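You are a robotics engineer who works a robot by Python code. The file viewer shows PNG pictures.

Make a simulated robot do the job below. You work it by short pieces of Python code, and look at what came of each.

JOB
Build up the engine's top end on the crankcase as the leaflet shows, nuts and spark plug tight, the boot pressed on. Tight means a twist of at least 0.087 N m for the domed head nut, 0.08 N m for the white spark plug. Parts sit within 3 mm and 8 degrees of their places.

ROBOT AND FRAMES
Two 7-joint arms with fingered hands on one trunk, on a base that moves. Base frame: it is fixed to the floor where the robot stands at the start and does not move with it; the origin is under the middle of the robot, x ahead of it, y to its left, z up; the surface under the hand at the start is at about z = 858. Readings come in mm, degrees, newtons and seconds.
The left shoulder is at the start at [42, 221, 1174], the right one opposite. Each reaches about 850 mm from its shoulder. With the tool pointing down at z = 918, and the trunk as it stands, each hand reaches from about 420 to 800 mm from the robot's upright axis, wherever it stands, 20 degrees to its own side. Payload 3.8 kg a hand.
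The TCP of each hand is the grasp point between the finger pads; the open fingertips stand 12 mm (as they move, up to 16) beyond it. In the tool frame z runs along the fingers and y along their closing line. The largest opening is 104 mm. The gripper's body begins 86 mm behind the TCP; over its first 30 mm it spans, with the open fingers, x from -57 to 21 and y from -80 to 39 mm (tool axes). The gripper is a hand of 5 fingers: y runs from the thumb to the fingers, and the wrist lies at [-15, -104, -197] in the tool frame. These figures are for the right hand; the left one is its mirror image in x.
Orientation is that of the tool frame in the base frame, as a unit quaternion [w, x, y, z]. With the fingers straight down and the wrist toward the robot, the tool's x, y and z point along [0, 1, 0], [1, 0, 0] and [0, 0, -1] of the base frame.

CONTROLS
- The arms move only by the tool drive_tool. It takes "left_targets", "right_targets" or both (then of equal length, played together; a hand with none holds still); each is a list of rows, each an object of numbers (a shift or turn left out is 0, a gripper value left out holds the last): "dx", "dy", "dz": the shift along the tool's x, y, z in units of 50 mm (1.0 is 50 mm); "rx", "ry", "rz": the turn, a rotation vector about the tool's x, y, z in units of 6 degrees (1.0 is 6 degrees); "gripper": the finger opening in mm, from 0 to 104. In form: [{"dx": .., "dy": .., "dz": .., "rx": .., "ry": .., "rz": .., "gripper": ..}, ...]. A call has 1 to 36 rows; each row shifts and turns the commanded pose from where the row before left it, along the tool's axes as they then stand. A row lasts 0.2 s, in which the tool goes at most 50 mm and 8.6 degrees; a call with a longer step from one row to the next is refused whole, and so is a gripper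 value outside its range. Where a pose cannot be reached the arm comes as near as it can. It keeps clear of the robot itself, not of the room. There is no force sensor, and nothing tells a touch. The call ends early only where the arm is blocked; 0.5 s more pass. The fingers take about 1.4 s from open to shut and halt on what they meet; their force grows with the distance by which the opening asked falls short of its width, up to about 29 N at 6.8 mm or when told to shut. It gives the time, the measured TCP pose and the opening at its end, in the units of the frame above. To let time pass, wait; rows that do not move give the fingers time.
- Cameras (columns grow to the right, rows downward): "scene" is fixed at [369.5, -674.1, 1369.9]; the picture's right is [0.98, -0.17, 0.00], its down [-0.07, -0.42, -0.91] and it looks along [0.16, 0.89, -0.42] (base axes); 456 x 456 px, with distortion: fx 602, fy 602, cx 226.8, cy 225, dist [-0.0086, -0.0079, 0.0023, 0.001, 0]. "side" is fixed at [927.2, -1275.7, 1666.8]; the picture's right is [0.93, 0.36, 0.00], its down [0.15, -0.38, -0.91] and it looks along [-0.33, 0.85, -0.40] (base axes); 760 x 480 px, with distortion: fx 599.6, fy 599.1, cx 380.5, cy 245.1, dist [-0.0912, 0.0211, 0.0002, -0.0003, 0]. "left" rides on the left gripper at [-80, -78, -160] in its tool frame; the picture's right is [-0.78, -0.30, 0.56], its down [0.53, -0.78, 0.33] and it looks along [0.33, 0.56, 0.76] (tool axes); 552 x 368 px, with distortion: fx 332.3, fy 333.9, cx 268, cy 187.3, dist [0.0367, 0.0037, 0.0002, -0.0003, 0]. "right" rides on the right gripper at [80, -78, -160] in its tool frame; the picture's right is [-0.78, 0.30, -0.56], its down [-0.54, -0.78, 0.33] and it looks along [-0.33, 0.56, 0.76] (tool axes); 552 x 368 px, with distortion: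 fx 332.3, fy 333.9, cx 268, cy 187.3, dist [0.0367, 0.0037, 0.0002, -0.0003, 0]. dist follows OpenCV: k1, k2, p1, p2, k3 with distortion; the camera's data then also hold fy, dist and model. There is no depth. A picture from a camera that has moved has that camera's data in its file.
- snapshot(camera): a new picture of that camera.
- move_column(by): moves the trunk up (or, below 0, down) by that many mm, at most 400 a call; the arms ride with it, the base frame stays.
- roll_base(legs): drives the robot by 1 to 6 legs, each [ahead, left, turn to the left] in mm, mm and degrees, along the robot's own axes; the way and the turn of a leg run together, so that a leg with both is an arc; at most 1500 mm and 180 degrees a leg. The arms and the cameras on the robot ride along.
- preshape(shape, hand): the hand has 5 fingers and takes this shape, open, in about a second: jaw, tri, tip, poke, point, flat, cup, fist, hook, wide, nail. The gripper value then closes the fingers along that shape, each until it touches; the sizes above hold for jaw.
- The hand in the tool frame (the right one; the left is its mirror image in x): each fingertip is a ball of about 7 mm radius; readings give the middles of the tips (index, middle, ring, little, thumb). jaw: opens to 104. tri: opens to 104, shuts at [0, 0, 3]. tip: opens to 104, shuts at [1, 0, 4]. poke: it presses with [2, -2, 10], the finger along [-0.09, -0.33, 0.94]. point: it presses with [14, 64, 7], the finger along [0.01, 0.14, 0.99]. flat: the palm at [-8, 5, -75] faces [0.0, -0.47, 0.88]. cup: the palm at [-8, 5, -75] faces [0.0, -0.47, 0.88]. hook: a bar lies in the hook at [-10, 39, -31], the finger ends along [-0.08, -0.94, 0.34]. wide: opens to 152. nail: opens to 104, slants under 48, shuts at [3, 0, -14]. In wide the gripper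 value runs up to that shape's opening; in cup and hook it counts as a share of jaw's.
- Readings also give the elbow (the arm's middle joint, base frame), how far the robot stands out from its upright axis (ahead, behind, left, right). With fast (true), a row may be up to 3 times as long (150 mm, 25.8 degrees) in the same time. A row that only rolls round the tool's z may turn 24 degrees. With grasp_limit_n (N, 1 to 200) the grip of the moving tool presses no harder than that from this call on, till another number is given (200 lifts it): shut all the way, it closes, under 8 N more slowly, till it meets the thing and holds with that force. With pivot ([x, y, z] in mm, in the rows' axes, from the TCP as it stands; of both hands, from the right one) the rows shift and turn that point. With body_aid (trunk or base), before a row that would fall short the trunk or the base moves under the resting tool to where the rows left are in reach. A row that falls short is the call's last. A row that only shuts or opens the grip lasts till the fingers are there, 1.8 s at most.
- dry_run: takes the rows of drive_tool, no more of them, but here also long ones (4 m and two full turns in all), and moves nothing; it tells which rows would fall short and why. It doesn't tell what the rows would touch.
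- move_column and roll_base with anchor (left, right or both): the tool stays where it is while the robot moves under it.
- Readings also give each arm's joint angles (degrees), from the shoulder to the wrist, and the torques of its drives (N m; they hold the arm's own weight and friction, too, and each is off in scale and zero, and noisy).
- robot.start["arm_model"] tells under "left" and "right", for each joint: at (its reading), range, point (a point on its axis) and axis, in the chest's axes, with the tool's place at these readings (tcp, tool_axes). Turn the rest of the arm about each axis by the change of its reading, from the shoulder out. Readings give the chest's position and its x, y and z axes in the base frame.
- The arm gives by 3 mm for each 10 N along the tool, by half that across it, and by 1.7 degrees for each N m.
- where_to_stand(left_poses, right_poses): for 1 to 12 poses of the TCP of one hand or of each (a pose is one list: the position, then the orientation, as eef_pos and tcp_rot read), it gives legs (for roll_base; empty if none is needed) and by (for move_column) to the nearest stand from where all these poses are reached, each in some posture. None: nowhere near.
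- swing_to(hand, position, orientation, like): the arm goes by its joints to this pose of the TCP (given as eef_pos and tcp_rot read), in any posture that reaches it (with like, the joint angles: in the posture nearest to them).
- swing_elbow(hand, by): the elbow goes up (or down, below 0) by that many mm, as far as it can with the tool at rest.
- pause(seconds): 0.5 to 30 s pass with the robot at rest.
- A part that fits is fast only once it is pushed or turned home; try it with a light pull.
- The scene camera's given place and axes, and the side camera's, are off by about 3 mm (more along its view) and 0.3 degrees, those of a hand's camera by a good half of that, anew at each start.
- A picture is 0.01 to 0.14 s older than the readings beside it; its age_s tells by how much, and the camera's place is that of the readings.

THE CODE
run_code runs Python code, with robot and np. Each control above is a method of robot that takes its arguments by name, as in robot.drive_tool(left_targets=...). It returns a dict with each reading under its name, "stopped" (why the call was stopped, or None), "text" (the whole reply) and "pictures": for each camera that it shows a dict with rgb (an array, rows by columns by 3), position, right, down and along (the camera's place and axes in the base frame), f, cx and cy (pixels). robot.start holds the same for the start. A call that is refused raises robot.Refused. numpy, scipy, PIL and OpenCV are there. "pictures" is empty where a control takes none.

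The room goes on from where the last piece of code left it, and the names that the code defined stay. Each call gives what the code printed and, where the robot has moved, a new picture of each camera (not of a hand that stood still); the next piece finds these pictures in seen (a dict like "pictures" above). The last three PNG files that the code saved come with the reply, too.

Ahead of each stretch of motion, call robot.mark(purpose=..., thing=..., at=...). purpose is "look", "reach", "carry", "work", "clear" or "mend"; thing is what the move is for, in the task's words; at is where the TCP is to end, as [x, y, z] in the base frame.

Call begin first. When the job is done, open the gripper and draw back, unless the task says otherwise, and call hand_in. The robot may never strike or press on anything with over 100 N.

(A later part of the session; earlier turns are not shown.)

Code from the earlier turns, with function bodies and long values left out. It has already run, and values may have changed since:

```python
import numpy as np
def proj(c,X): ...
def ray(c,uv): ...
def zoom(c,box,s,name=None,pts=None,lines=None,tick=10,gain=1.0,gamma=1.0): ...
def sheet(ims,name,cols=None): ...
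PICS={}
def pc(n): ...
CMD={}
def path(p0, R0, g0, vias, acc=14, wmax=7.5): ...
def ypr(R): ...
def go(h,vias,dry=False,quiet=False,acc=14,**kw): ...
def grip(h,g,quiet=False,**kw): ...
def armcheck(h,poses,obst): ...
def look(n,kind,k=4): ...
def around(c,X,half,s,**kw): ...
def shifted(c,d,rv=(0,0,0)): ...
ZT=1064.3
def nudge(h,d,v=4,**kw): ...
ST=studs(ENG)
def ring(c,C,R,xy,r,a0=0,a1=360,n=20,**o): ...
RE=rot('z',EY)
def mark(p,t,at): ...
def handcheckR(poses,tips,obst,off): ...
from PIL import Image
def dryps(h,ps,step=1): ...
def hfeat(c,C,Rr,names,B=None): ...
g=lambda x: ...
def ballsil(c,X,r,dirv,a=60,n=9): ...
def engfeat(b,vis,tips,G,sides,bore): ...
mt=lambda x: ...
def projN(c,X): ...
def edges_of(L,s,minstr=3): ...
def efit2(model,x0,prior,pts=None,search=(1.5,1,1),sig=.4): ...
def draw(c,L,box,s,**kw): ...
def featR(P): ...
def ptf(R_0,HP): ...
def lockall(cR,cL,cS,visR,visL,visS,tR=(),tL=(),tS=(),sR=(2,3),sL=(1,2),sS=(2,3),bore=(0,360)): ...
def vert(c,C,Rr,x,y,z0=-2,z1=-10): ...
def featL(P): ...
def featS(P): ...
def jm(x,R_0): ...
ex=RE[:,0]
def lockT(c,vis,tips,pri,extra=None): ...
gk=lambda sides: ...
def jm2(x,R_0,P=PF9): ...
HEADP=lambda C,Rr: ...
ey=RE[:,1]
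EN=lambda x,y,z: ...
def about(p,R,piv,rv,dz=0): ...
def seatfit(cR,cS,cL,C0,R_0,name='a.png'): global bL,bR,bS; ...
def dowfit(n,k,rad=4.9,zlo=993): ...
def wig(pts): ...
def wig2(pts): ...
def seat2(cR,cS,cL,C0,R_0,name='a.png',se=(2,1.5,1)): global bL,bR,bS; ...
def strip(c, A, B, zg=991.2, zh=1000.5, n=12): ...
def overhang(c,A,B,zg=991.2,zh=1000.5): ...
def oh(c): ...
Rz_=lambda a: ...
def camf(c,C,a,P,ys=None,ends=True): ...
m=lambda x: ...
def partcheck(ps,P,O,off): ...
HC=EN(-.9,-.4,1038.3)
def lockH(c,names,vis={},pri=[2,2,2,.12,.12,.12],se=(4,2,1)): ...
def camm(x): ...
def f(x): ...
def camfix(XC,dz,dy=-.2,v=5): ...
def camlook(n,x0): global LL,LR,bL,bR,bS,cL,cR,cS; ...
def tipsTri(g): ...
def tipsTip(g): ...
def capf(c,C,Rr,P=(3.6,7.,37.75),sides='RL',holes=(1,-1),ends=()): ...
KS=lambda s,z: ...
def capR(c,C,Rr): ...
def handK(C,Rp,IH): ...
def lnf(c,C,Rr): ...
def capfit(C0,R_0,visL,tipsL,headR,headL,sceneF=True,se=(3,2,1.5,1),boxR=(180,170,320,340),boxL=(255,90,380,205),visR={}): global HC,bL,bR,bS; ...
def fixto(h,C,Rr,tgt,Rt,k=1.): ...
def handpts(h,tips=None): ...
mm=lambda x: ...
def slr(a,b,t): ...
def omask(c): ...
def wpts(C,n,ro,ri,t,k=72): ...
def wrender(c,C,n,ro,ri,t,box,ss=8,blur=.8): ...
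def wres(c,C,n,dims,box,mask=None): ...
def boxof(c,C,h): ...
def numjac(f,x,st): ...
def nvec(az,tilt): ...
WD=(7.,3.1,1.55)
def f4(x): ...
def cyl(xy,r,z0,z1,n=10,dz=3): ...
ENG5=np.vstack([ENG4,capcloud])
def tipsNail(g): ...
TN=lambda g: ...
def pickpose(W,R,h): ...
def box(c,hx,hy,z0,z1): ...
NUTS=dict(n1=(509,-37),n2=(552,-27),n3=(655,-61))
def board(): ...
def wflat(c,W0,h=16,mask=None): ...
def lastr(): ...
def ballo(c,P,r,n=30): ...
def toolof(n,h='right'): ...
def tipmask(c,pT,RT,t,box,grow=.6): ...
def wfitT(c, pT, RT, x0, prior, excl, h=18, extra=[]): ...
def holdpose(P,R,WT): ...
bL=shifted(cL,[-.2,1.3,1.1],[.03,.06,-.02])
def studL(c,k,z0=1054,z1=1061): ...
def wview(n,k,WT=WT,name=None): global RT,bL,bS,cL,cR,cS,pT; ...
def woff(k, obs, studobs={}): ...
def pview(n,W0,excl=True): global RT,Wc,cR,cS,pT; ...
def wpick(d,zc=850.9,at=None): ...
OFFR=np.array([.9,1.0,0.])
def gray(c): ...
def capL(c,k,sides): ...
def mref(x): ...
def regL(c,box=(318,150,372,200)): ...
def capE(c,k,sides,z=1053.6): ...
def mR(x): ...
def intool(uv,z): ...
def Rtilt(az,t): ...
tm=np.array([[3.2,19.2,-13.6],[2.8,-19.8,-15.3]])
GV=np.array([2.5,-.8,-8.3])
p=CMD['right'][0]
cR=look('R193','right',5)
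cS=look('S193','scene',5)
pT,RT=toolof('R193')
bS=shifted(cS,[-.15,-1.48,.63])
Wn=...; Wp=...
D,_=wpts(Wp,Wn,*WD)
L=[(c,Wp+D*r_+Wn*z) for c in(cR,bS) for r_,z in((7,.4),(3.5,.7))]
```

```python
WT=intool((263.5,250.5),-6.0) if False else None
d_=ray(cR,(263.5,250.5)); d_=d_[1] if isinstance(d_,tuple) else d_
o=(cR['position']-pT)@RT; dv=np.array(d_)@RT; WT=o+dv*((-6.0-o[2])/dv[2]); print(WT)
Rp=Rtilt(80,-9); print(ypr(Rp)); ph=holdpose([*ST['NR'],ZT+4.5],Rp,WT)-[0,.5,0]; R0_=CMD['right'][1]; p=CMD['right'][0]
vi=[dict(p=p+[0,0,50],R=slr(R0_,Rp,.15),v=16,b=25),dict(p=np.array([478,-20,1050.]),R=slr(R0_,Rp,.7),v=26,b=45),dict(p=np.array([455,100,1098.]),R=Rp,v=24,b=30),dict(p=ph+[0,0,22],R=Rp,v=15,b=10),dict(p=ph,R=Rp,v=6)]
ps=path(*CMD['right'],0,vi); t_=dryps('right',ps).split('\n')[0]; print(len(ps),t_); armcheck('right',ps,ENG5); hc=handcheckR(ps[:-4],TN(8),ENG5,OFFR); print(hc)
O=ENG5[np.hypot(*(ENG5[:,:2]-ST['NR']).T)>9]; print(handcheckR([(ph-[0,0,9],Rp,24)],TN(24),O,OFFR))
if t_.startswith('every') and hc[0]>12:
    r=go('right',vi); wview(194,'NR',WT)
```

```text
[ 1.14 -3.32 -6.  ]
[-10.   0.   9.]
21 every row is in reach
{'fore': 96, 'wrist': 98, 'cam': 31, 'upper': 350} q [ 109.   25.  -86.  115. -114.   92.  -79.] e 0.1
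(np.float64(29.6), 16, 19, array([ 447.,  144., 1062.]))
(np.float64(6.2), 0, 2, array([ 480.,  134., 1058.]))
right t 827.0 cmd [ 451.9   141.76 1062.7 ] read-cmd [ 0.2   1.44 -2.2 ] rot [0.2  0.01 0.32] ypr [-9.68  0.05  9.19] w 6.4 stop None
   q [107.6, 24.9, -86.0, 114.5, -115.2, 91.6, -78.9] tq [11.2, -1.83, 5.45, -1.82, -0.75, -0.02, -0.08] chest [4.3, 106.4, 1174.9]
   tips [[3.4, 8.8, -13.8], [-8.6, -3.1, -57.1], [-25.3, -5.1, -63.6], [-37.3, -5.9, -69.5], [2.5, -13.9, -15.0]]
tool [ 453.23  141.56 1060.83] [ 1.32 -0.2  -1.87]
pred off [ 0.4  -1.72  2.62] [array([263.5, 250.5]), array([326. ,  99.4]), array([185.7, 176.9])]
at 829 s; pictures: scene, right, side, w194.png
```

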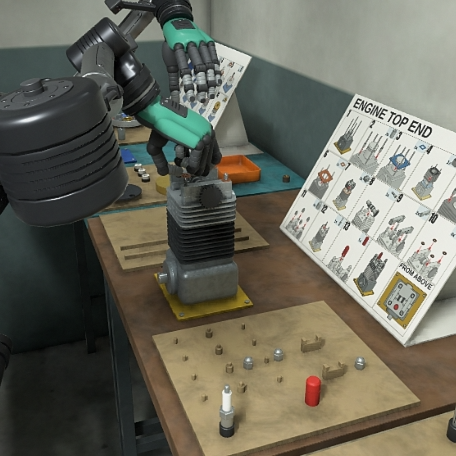

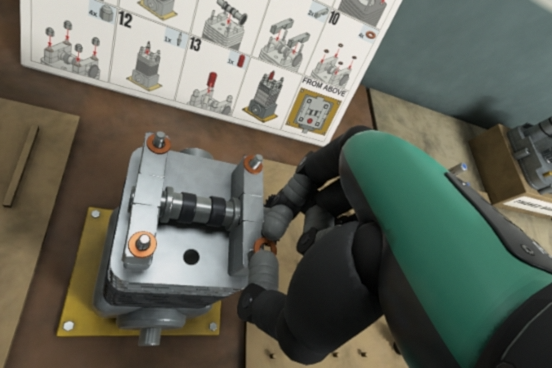

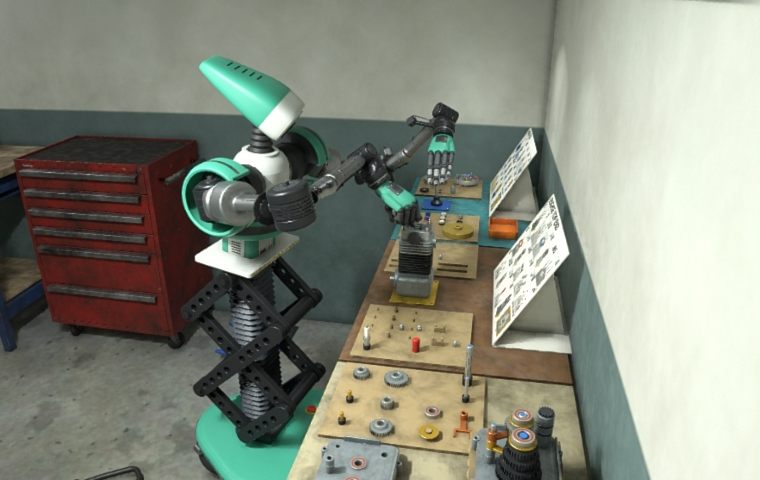

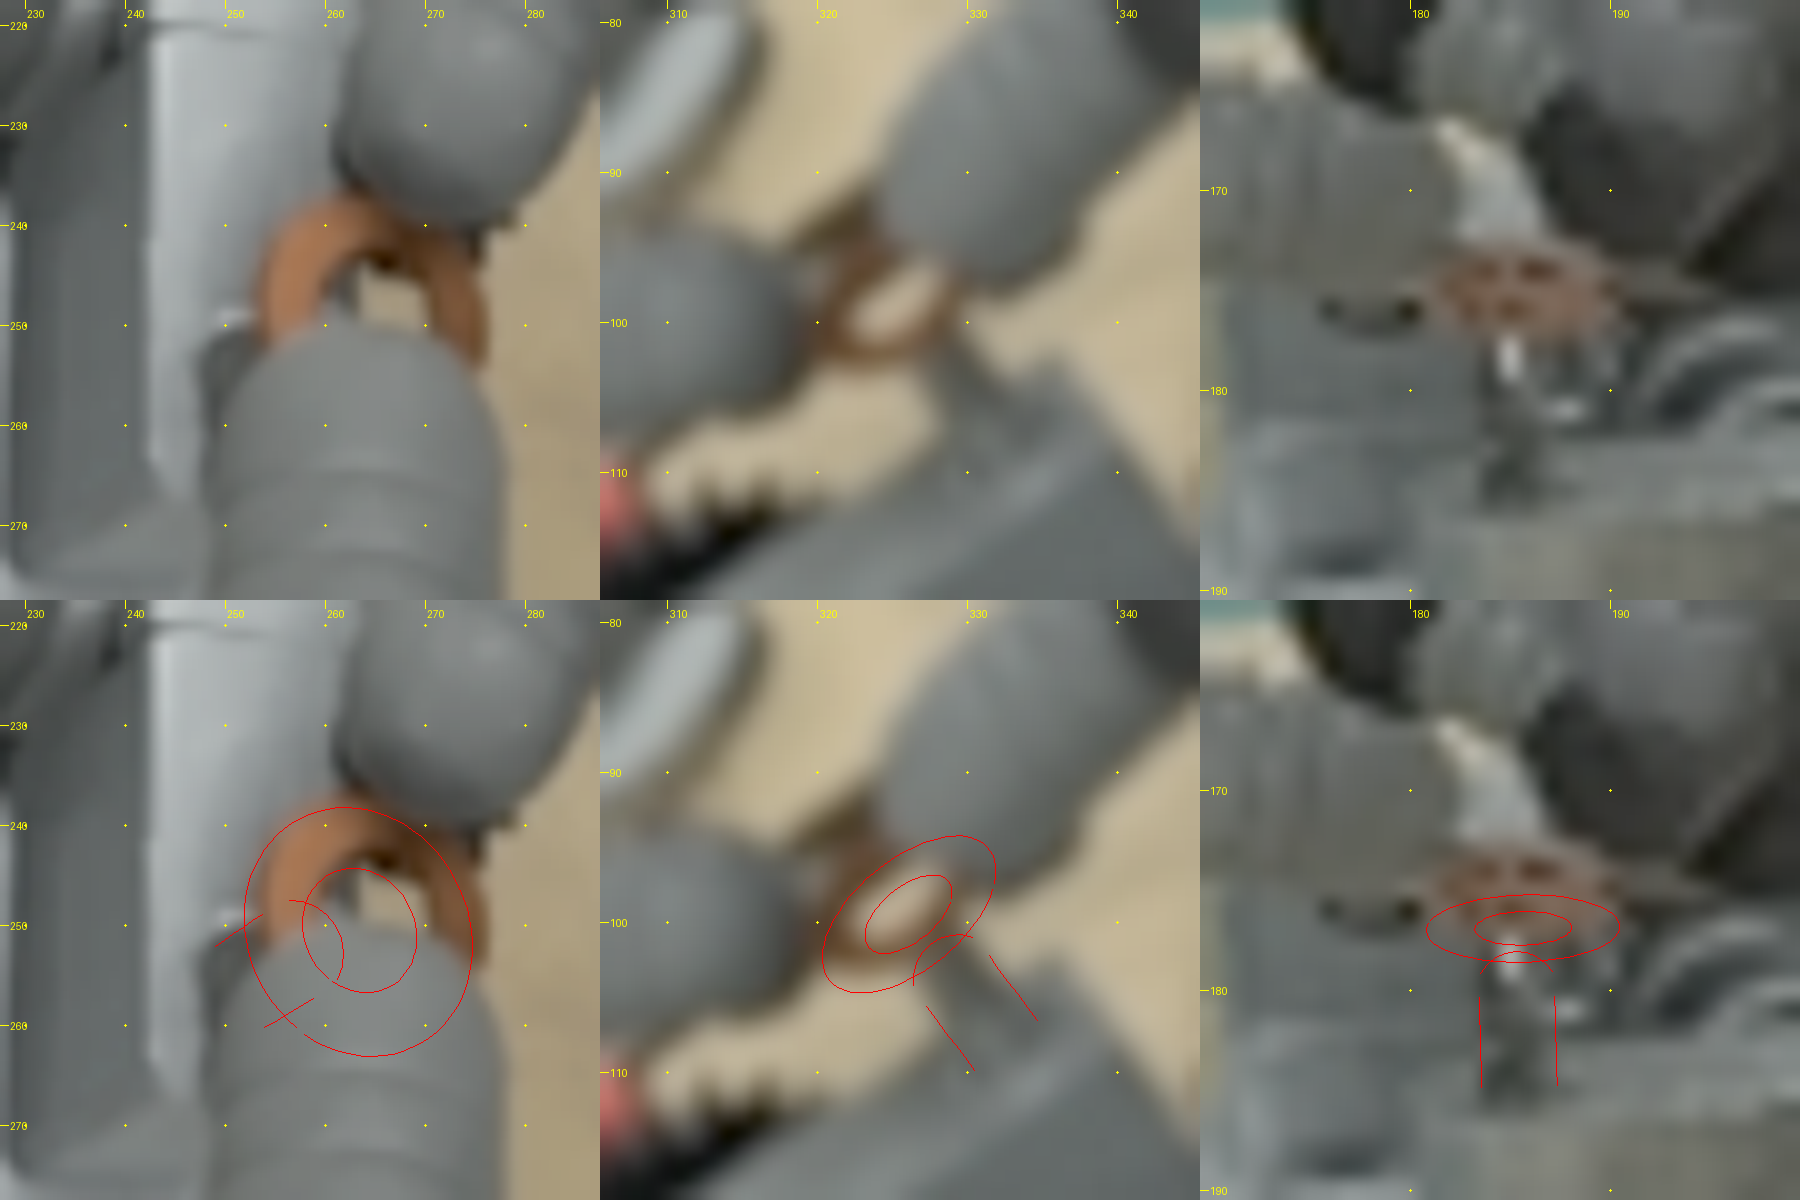

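```python
def lockR(c,ws,extra=(),se=(4,2,1),plug=True):
    def m(x):
        b=shifted(c,x[:3],x[3:6]); return (hfeat(b,HC+ex*1.2-ey*.2,RE,['tP']) if plug else [])+[ring(b,np.array([*ST[k],1054.8]),RE,(0,0),7.0) for k in ws]+[capE(b,s,'')(*a) for s,a in extra]
    x=efit2(m,np.zeros(6),[2,2,2,.12,.12,.12],search=se); b=shifted(c,x[:3],x[3:6]); return b,[(b,l[1]) for l in m(x)]
bR,L=lockR(cR,['NL','FL','FR'],[('R',((-30,7),(-12,7)))])
print(proj(bR,np.array([*ST['NR'],1054]))-proj(cR,np.array([*ST['NR'],1054])))
X=woff('NR',[(bR,(264.6,249.3)),(bL,(325.2,98.5)),(bS,(185.6,175.0))],{2:(-.1,0)})
X1=woff('NR',[(bR,(264.6,249.3)),(bL,(325.2,98.5))]); X2=woff('NR',[(bL,(325.2,98.5)),(bS,(185.6,175.0))],{1:(-.1,0)})
draw(bR,L+studL(bR,'NR'),(110,120,290,290),6,gamma=.8).save('a.png')
```

```text
fit [-1.13  1.2   0.81  0.04 -0.03 -0.03] sd [0.46 0.45 0.57 0.12 0.12 0.1 ]
 line res [-0.31, -0.26, -0.08, 0.45, -0.31]
[ 1.74 -0.77]
off [-0.12 -0.47  4.84] [ 0.13 -0.38  0.36 -0.02 -0.54  0.2 ]
off [-0.23 -0.43  4.87] [ 0.07 -0.22  0.44 -0.07]
off [ 0.37 -0.58  5.04] [-0.15  0.03 -0.2   0.08]
at 829 s; pictures: a.png
```

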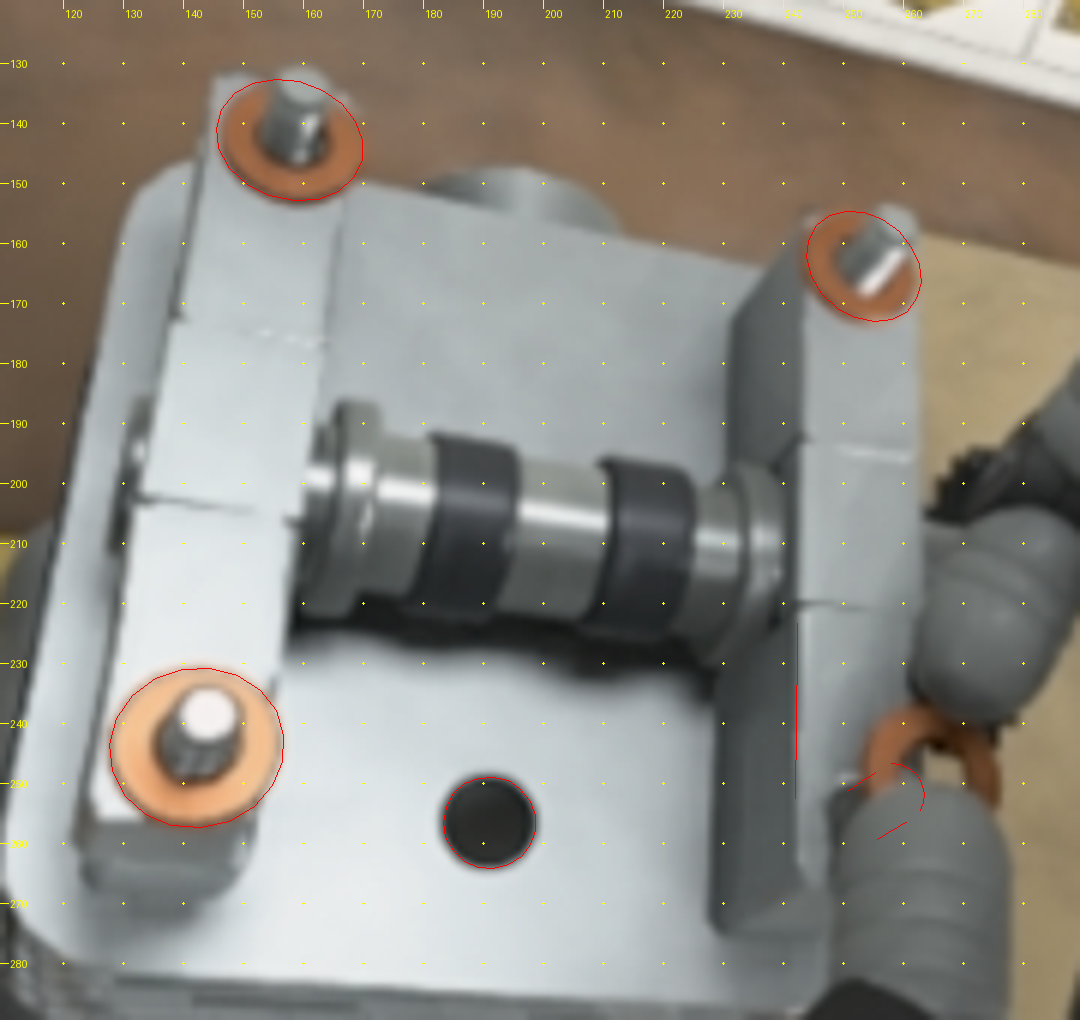

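```python
p=CMD['right'][0]
r=go('right',[dict(p=p+[-.2,.2,-3.3],v=2.2,b=0),dict(p=p+[-.2,.2,-9.0],v=1.6)])
wview(195,'NR',WT)
```

```text
right t 832.6 cmd [ 451.7   141.96 1053.7 ] read-cmd [-0.4   1.14 -1.4 ] rot [0.04 0.02 0.39] ypr [-9.61  0.03  9.04] w 6.6 stop None
   q [106.9, 24.8, -86.8, 114.9, -116.2, 91.2, -78.2] tq [12.02, -1.4, 5.95, -2.0, -0.71, 0.04, -0.1] chest [4.3, 106.6, 1174.9]
   tips [[3.4, 8.8, -13.8], [-8.6, -3.1, -57.1], [-25.3, -5.1, -63.6], [-37.3, -5.9, -69.5], [2.2, -13.2, -14.7]]
tool [ 451.3   143.25 1052.46] [-0.41  1.3  -1.24]
pred off [-1.52 -0.02 -5.74] [array([263.5, 250.5]), array([331.7, 104.6]), array([184.4, 182. ])]
at 835 s; pictures: scene, right, side, w195.png
```

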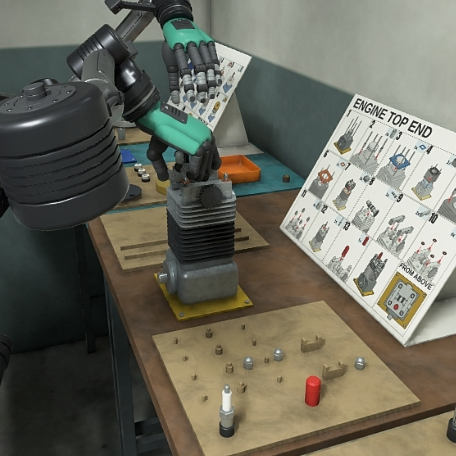

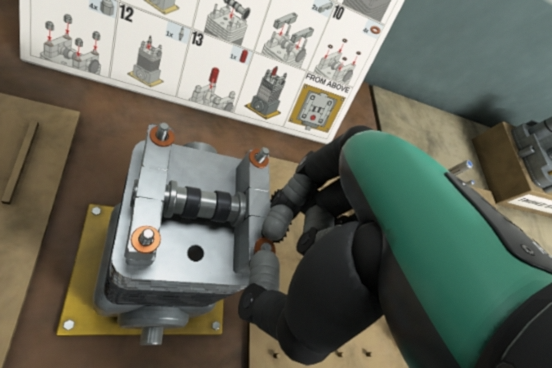

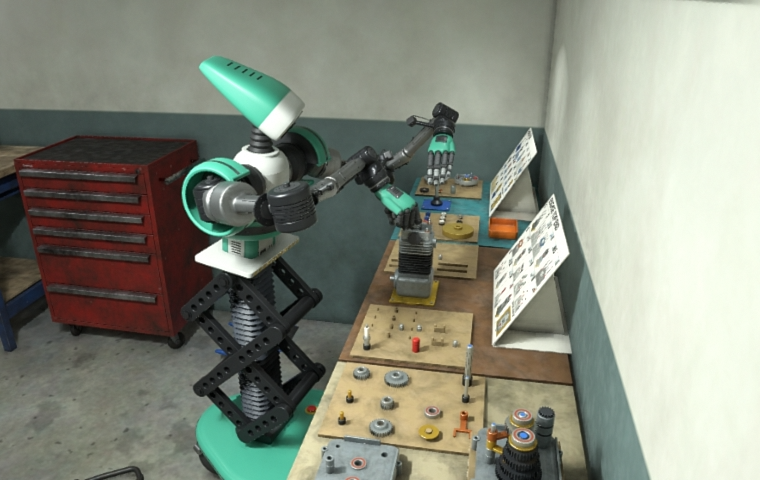

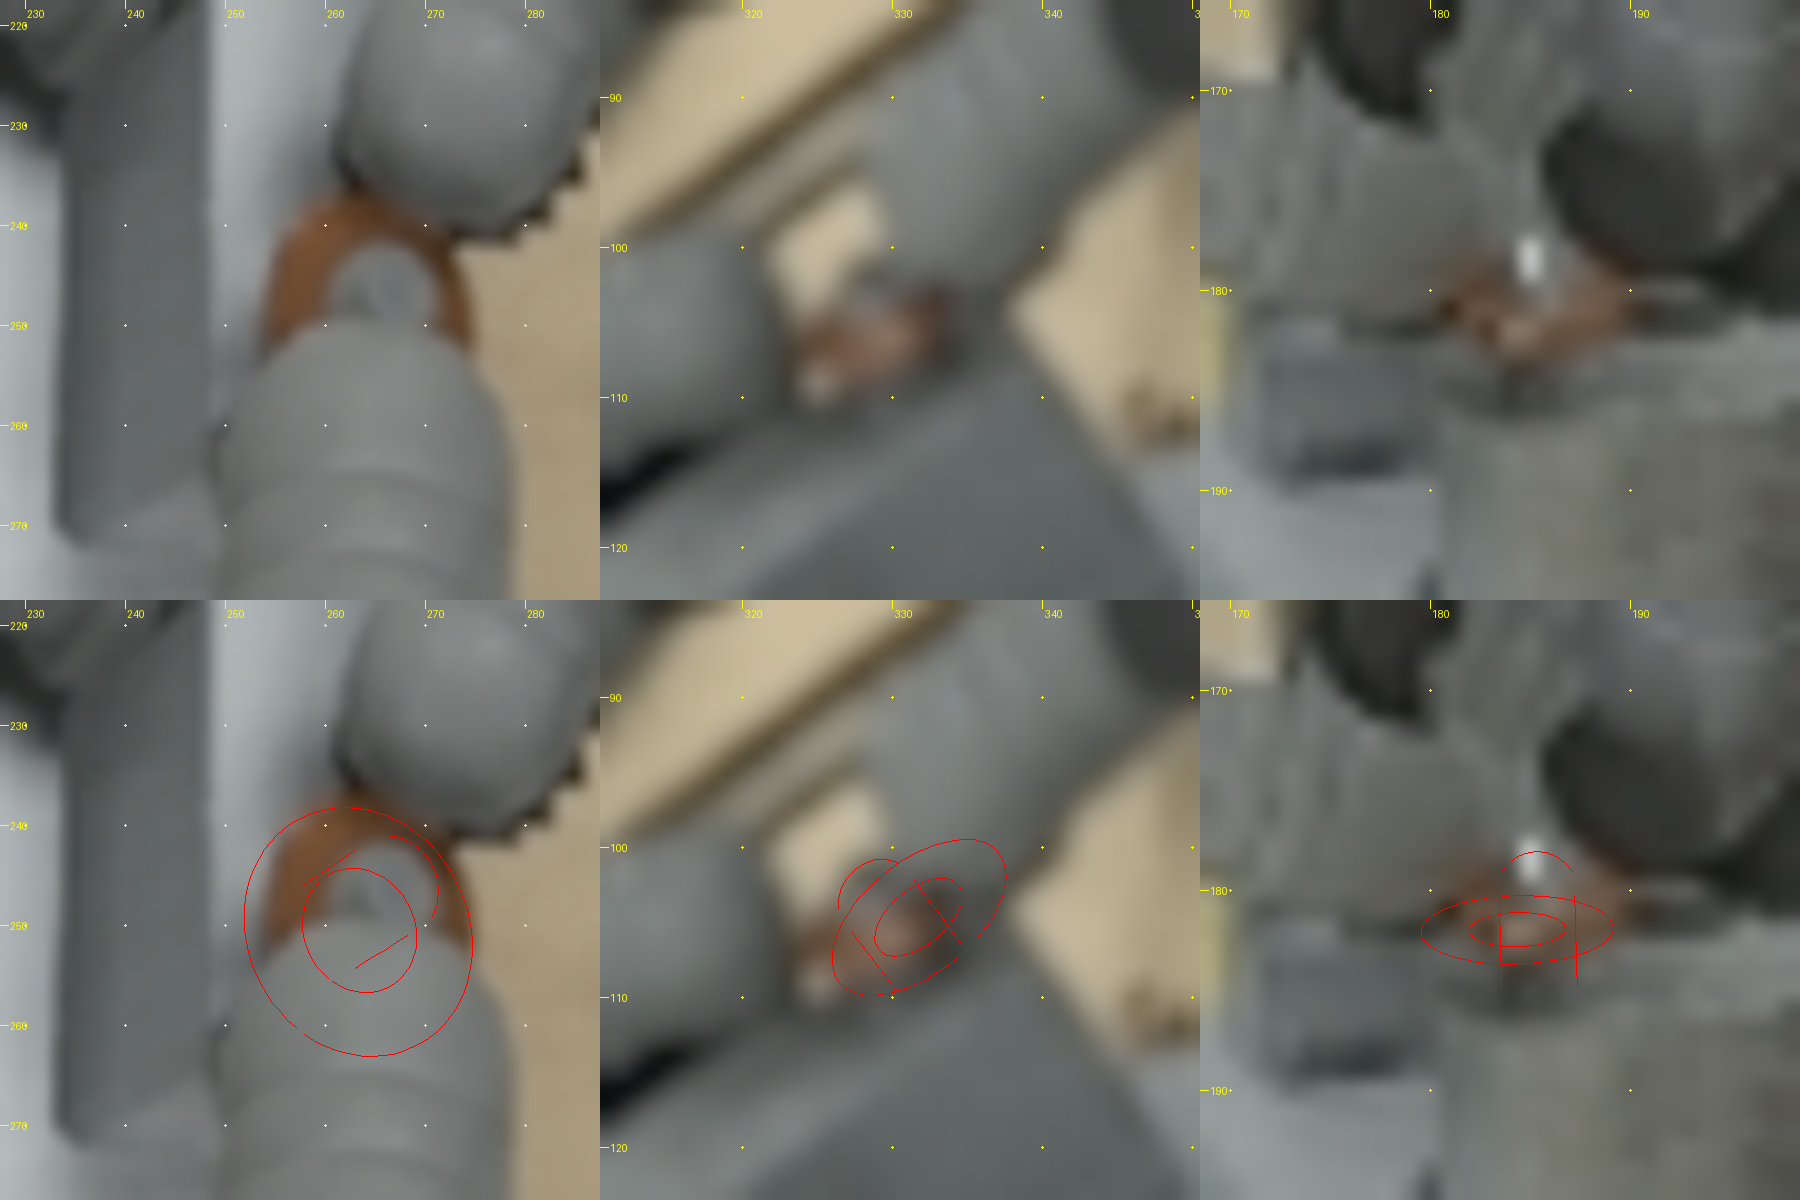

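```python
r=nudge('right',[0,.6,-1.5],v=1.5)
mark('clear','copper washer',CMD['right'][0]+[0,0,25])
r=grip('right',24)
wview(196,'NR',WT)
```

```text
right t 837.3 cmd [ 451.7   142.56 1052.2 ] read-cmd [ 0.5   1.54 -1.4 ] rot [0.2  0.01 0.32] ypr [-9.68  0.05  9.19] w 6.6 stop None
   q [106.8, 24.8, -86.9, 115.0, -116.4, 91.2, -78.0] tq [11.63, -1.6, 5.79, -1.68, -0.53, 0.02, -0.11] chest [4.2, 106.6, 1174.9]
   tips [[3.4, 8.8, -13.8], [-8.6, -3.1, -57.1], [-25.3, -5.1, -63.6], [-37.3, -5.9, -69.5], [2.2, -13.2, -14.7]]
right t 839.0 cmd [ 451.7   142.56 1052.2 ] read-cmd [ 0.2   1.44 -1.5 ] rot [0.2  0.01 0.32] ypr [-9.68  0.05  9.19] w 22.8 stop None
   q [106.8, 24.8, -86.9, 115.1, -116.4, 91.2, -78.0] tq [11.9, -1.12, 5.95, -1.78, -0.67, -0.01, -0.13] chest [4.2, 106.5, 1174.9]
   tips [[3.9, 19.2, -13.0], [-9.4, -2.1, -47.5], [-25.1, -6.8, -56.8], [-35.8, -8.2, -62.4], [1.8, -19.8, -15.2]]
tool [ 452.04  142.83 1052.32] [0.34 0.27 0.13]
pred off [-0.77 -0.44 -5.88] [array([263.5, 250.5]), array([331.1, 104.9]), array([184.9, 182.1])]
at 841 s; pictures: scene, right, side, w196.png
```

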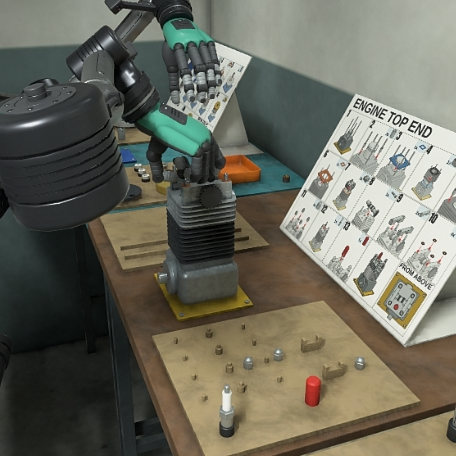

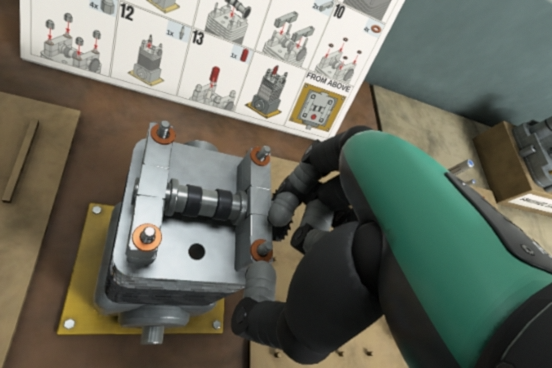

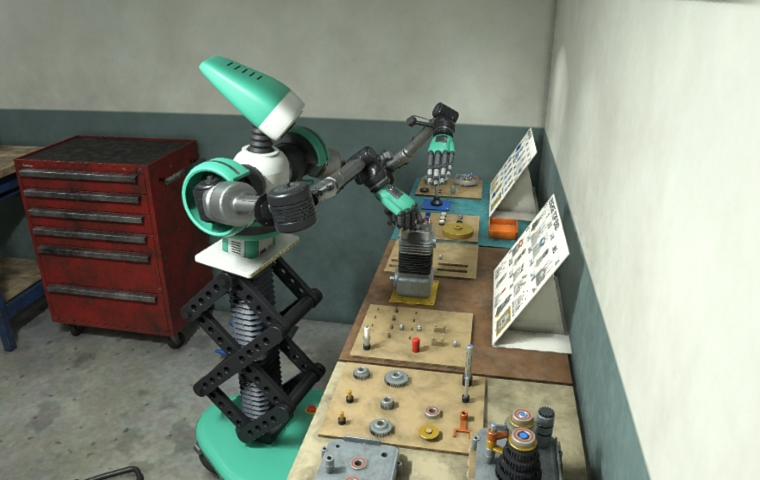

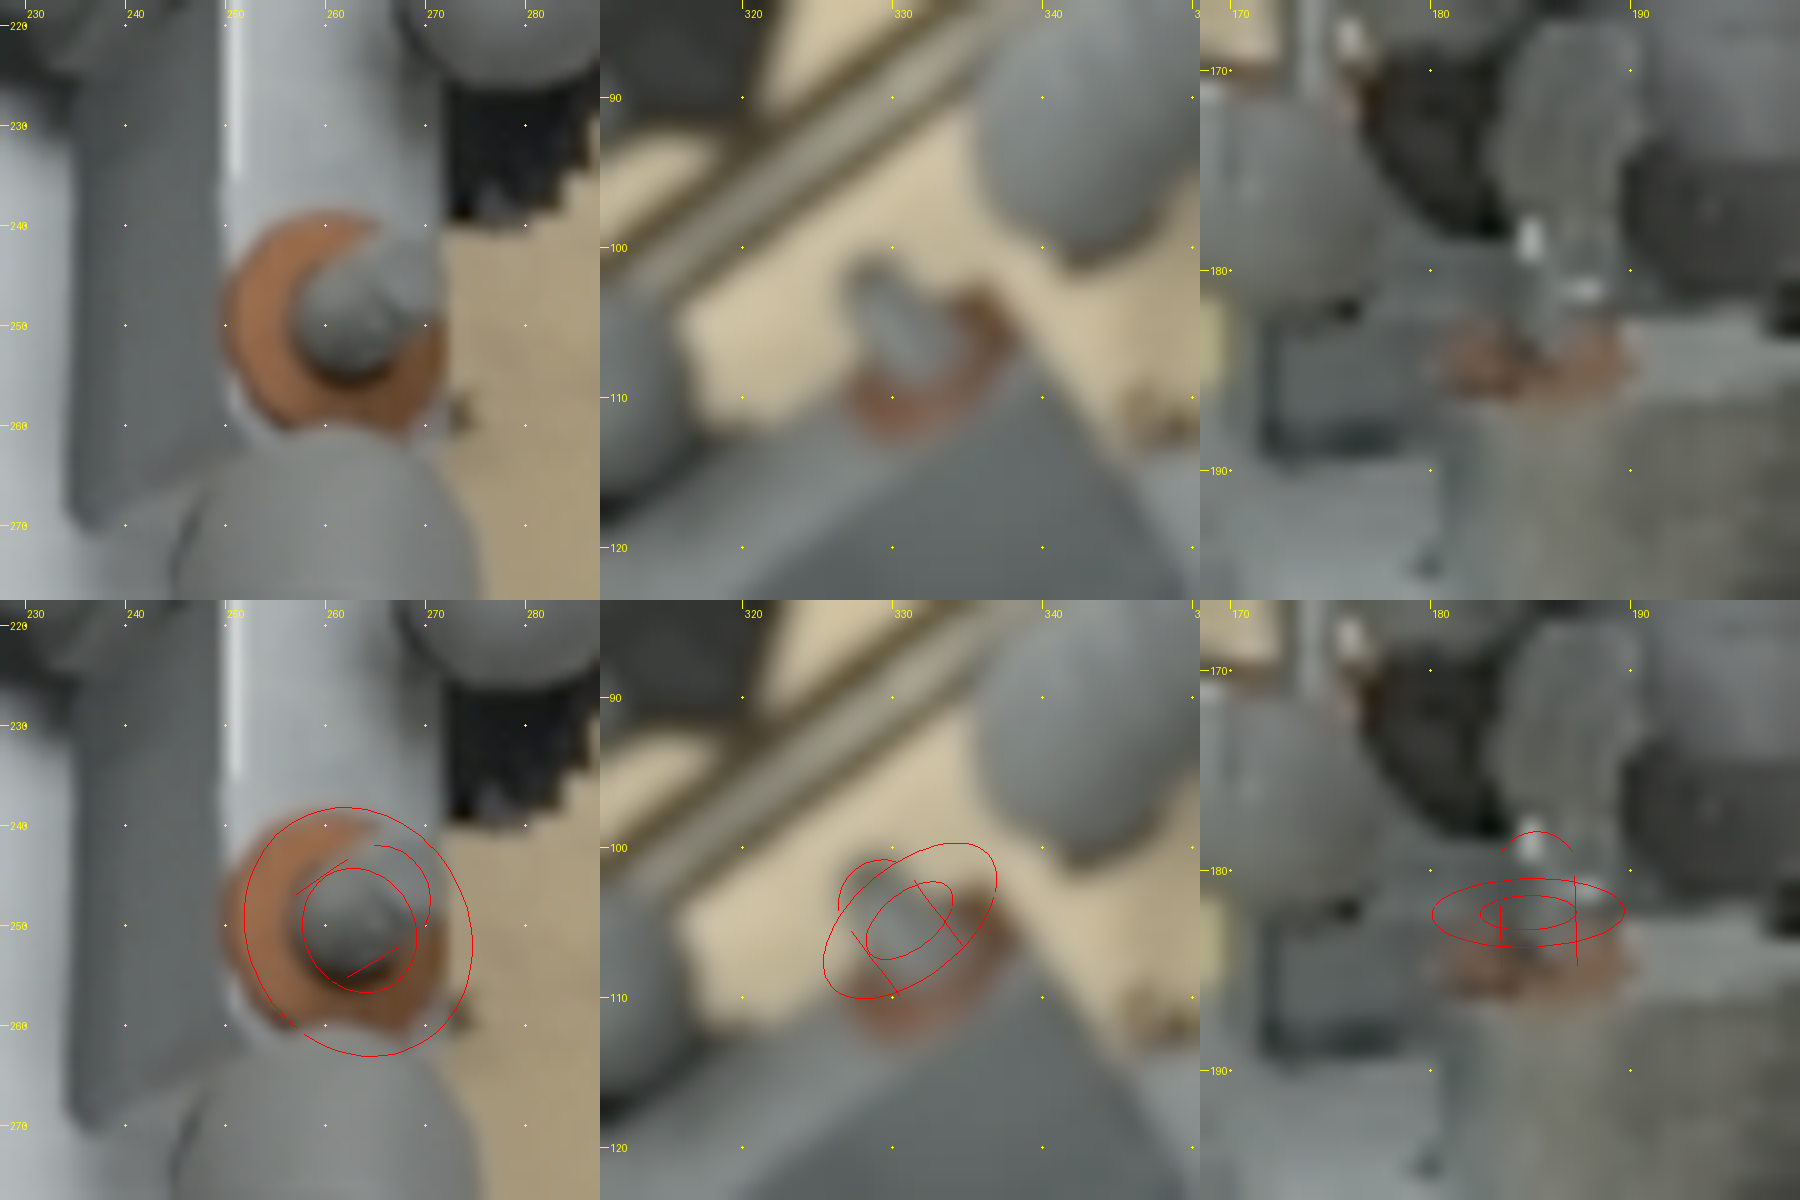

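```python
c=pc('R196'); c2=pc('R187')
sheet([zoom(c,(15,0,175,100),6,tick=1000),zoom(c,(170,20,360,150),5,tick=1000),zoom(c2,(45,0,205,120),6,tick=1000),zoom(c2,(180,70,340,185),6,tick=1000)],'a.png',2)
NUTS['n4']=(482.7,406.6); NUTS['n3']=(655.5,-61)
for k,xy in NUTS.items():
    best=[]
    for n in PICS:
        if n[0] in 'RL':
            try: c=pc(n)
            except Exception: continue
            P=np.array([*xy,864.]); d=(P-c['position'])@np.array(c['along'])
            if d<50: continue
            u,v=proj(c,P)
            if 15<u<535 and 15<v<353:
                best.append((round(np.linalg.norm(P-c['position'])),n,int(u),int(v)))
    print(k,sorted(best)[:12])
```

```text
n1 [(171, 'R191', 252, 179), (172, 'R190', 249, 176), (172, 'R192', 252, 179), (183, 'R189', 238, 184), (189, 'R193', 212, 182), (215, 'L67', 302, 189), (216, 'L66', 306, 186), (223, 'L10', 222, 341), (229, 'L70', 255, 176), (229, 'L71', 256, 176), (230, 'L69', 252, 175), (231, 'L68', 337, 186)]
n2 [(175, 'R147', 168, 326), (191, 'R148', 160, 335), (193, 'R190', 269, 107), (193, 'R191', 272, 109), (193, 'R192', 271, 109), (204, 'R189', 256, 119), (208, 'R193', 234, 117), (240, 'L67', 298, 135), (241, 'L66', 301, 132), (242, 'R146', 129, 331), (247, 'L10', 187, 293), (253, 'L68', 328, 132)]
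n3 [(175, 'R181', 202, 210), (176, 'R184', 231, 205), (179, 'R183', 226, 213), (188, 'R182', 184, 217), (195, 'R185', 212, 219), (242, 'R147', 285, 225), (252, 'R170', 409, 350), (255, 'R148', 274, 235), (258, 'R162', 287, 177), (258, 'R163', 287, 177), (265, 'R171', 378, 348), (277, 'R161', 268, 187)]
n4 [(174, 'L95', 380, 231), (175, 'L96', 380, 229), (186, 'L97', 384, 235), (188, 'L94', 387, 233), (205, 'L99', 398, 322), (206, 'L98', 398, 322), (231, 'L59', 224, 250), (231, 'L60', 219, 250), (243, 'L40', 244, 194), (243, 'L41', 243, 191), (247, 'L43', 247, 192), (248, 'L42', 247, 192)]
at 841 s; pictures: a.png
```

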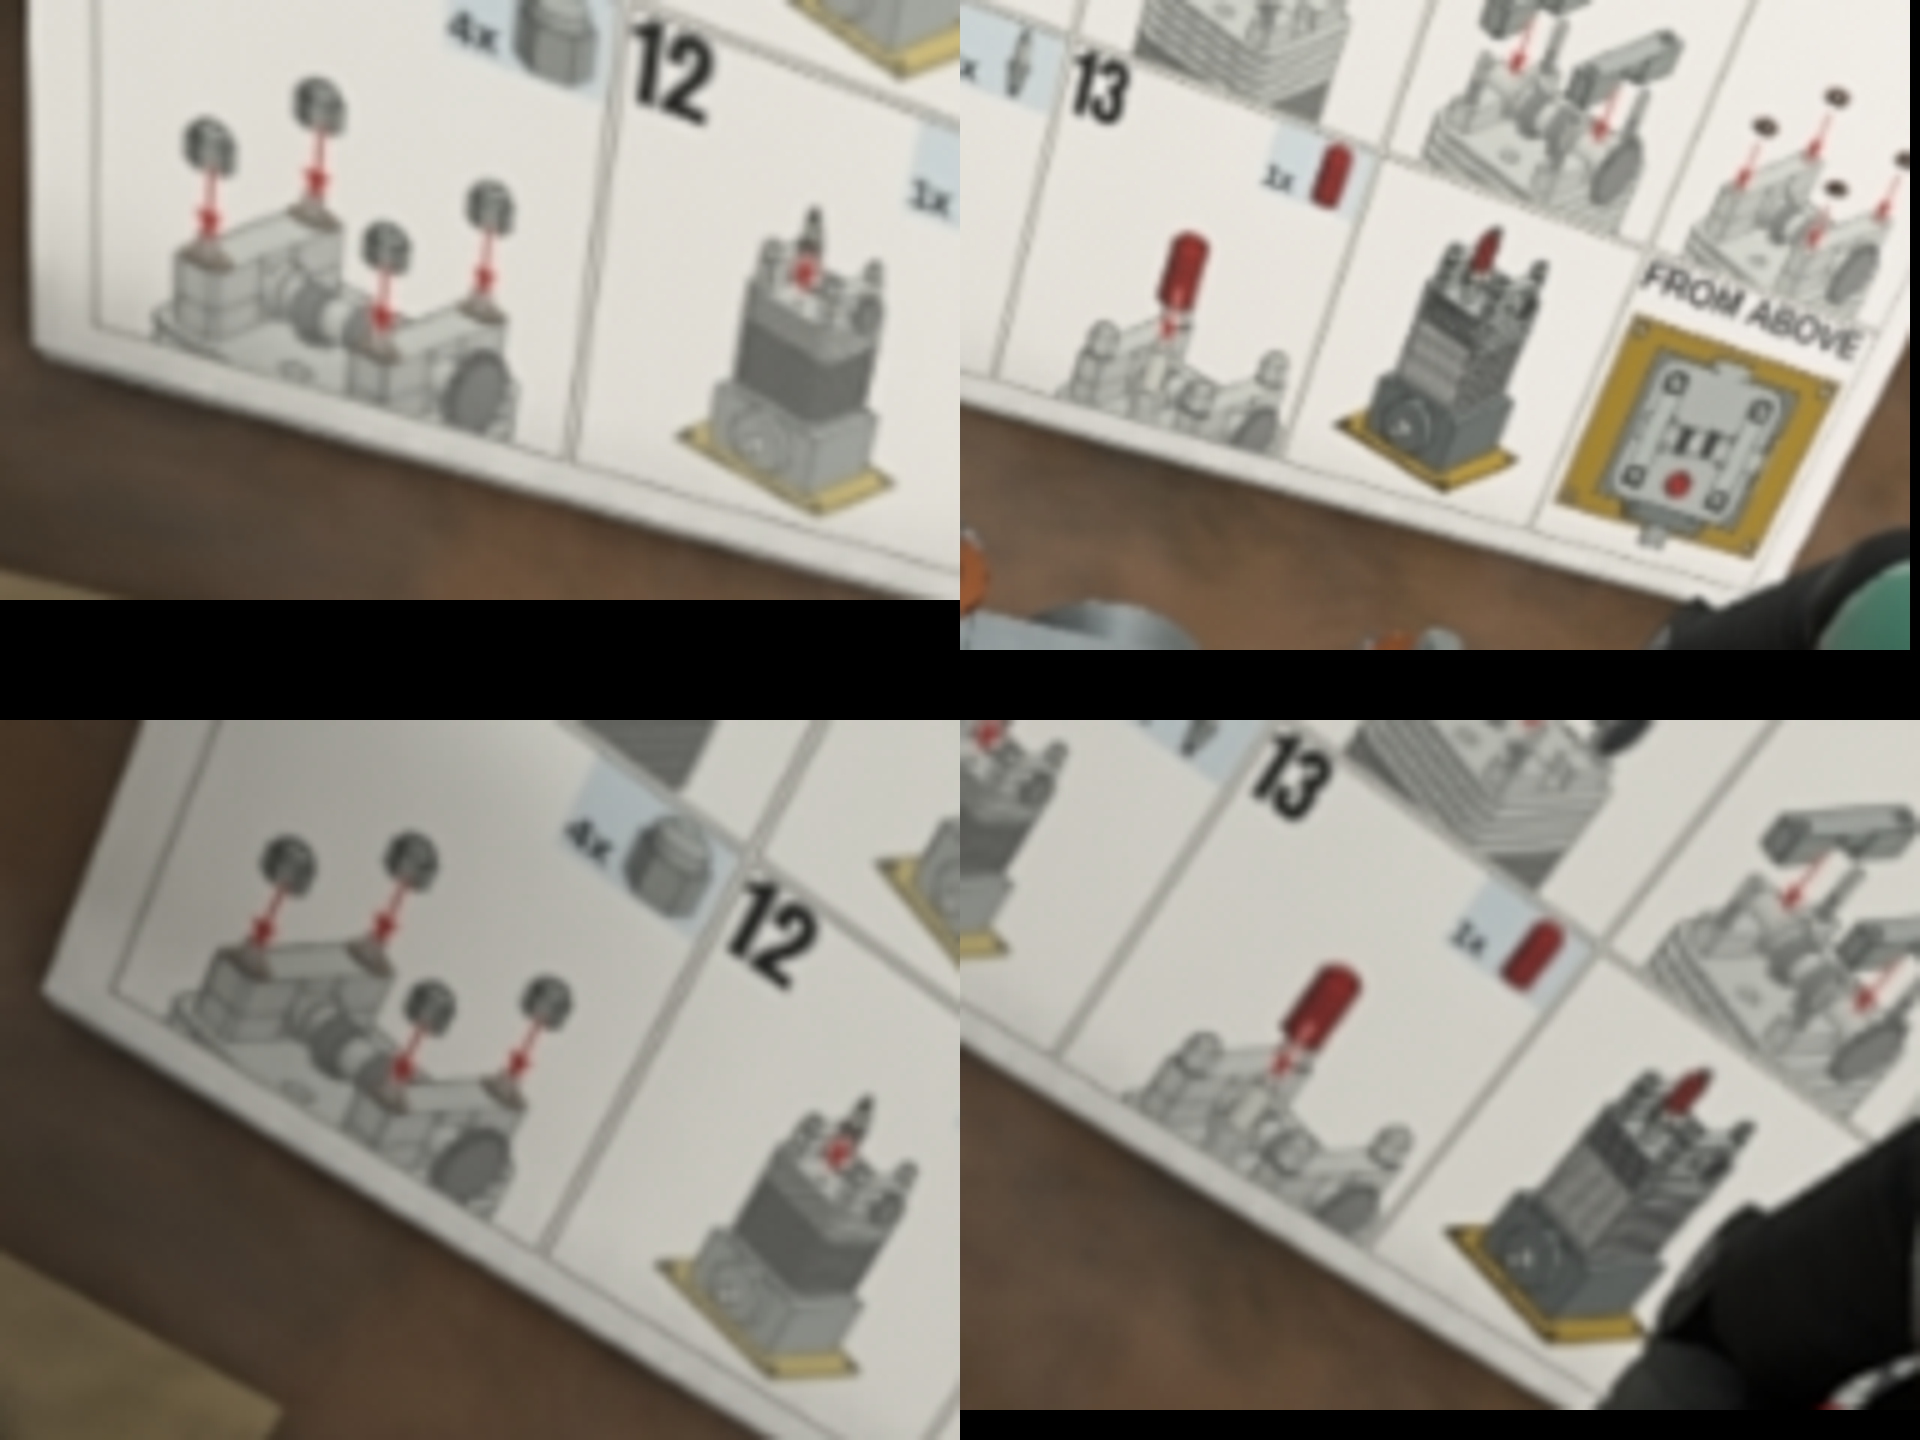

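```python
ims=[]
for k,ns in dict(n1=['R189','R193','L66'],n2=['R147','R189','R193'],n3=['R181','R183','R185'],n4=['L95','L59','L40']).items():
    for n in ns:
        c=pc(n); ims.append(around(c,np.array([*NUTS[k],865.]),24,10,gamma=.7))
sheet(ims,'a.png',4)
```

```text
at 841 s; pictures: a.png
```

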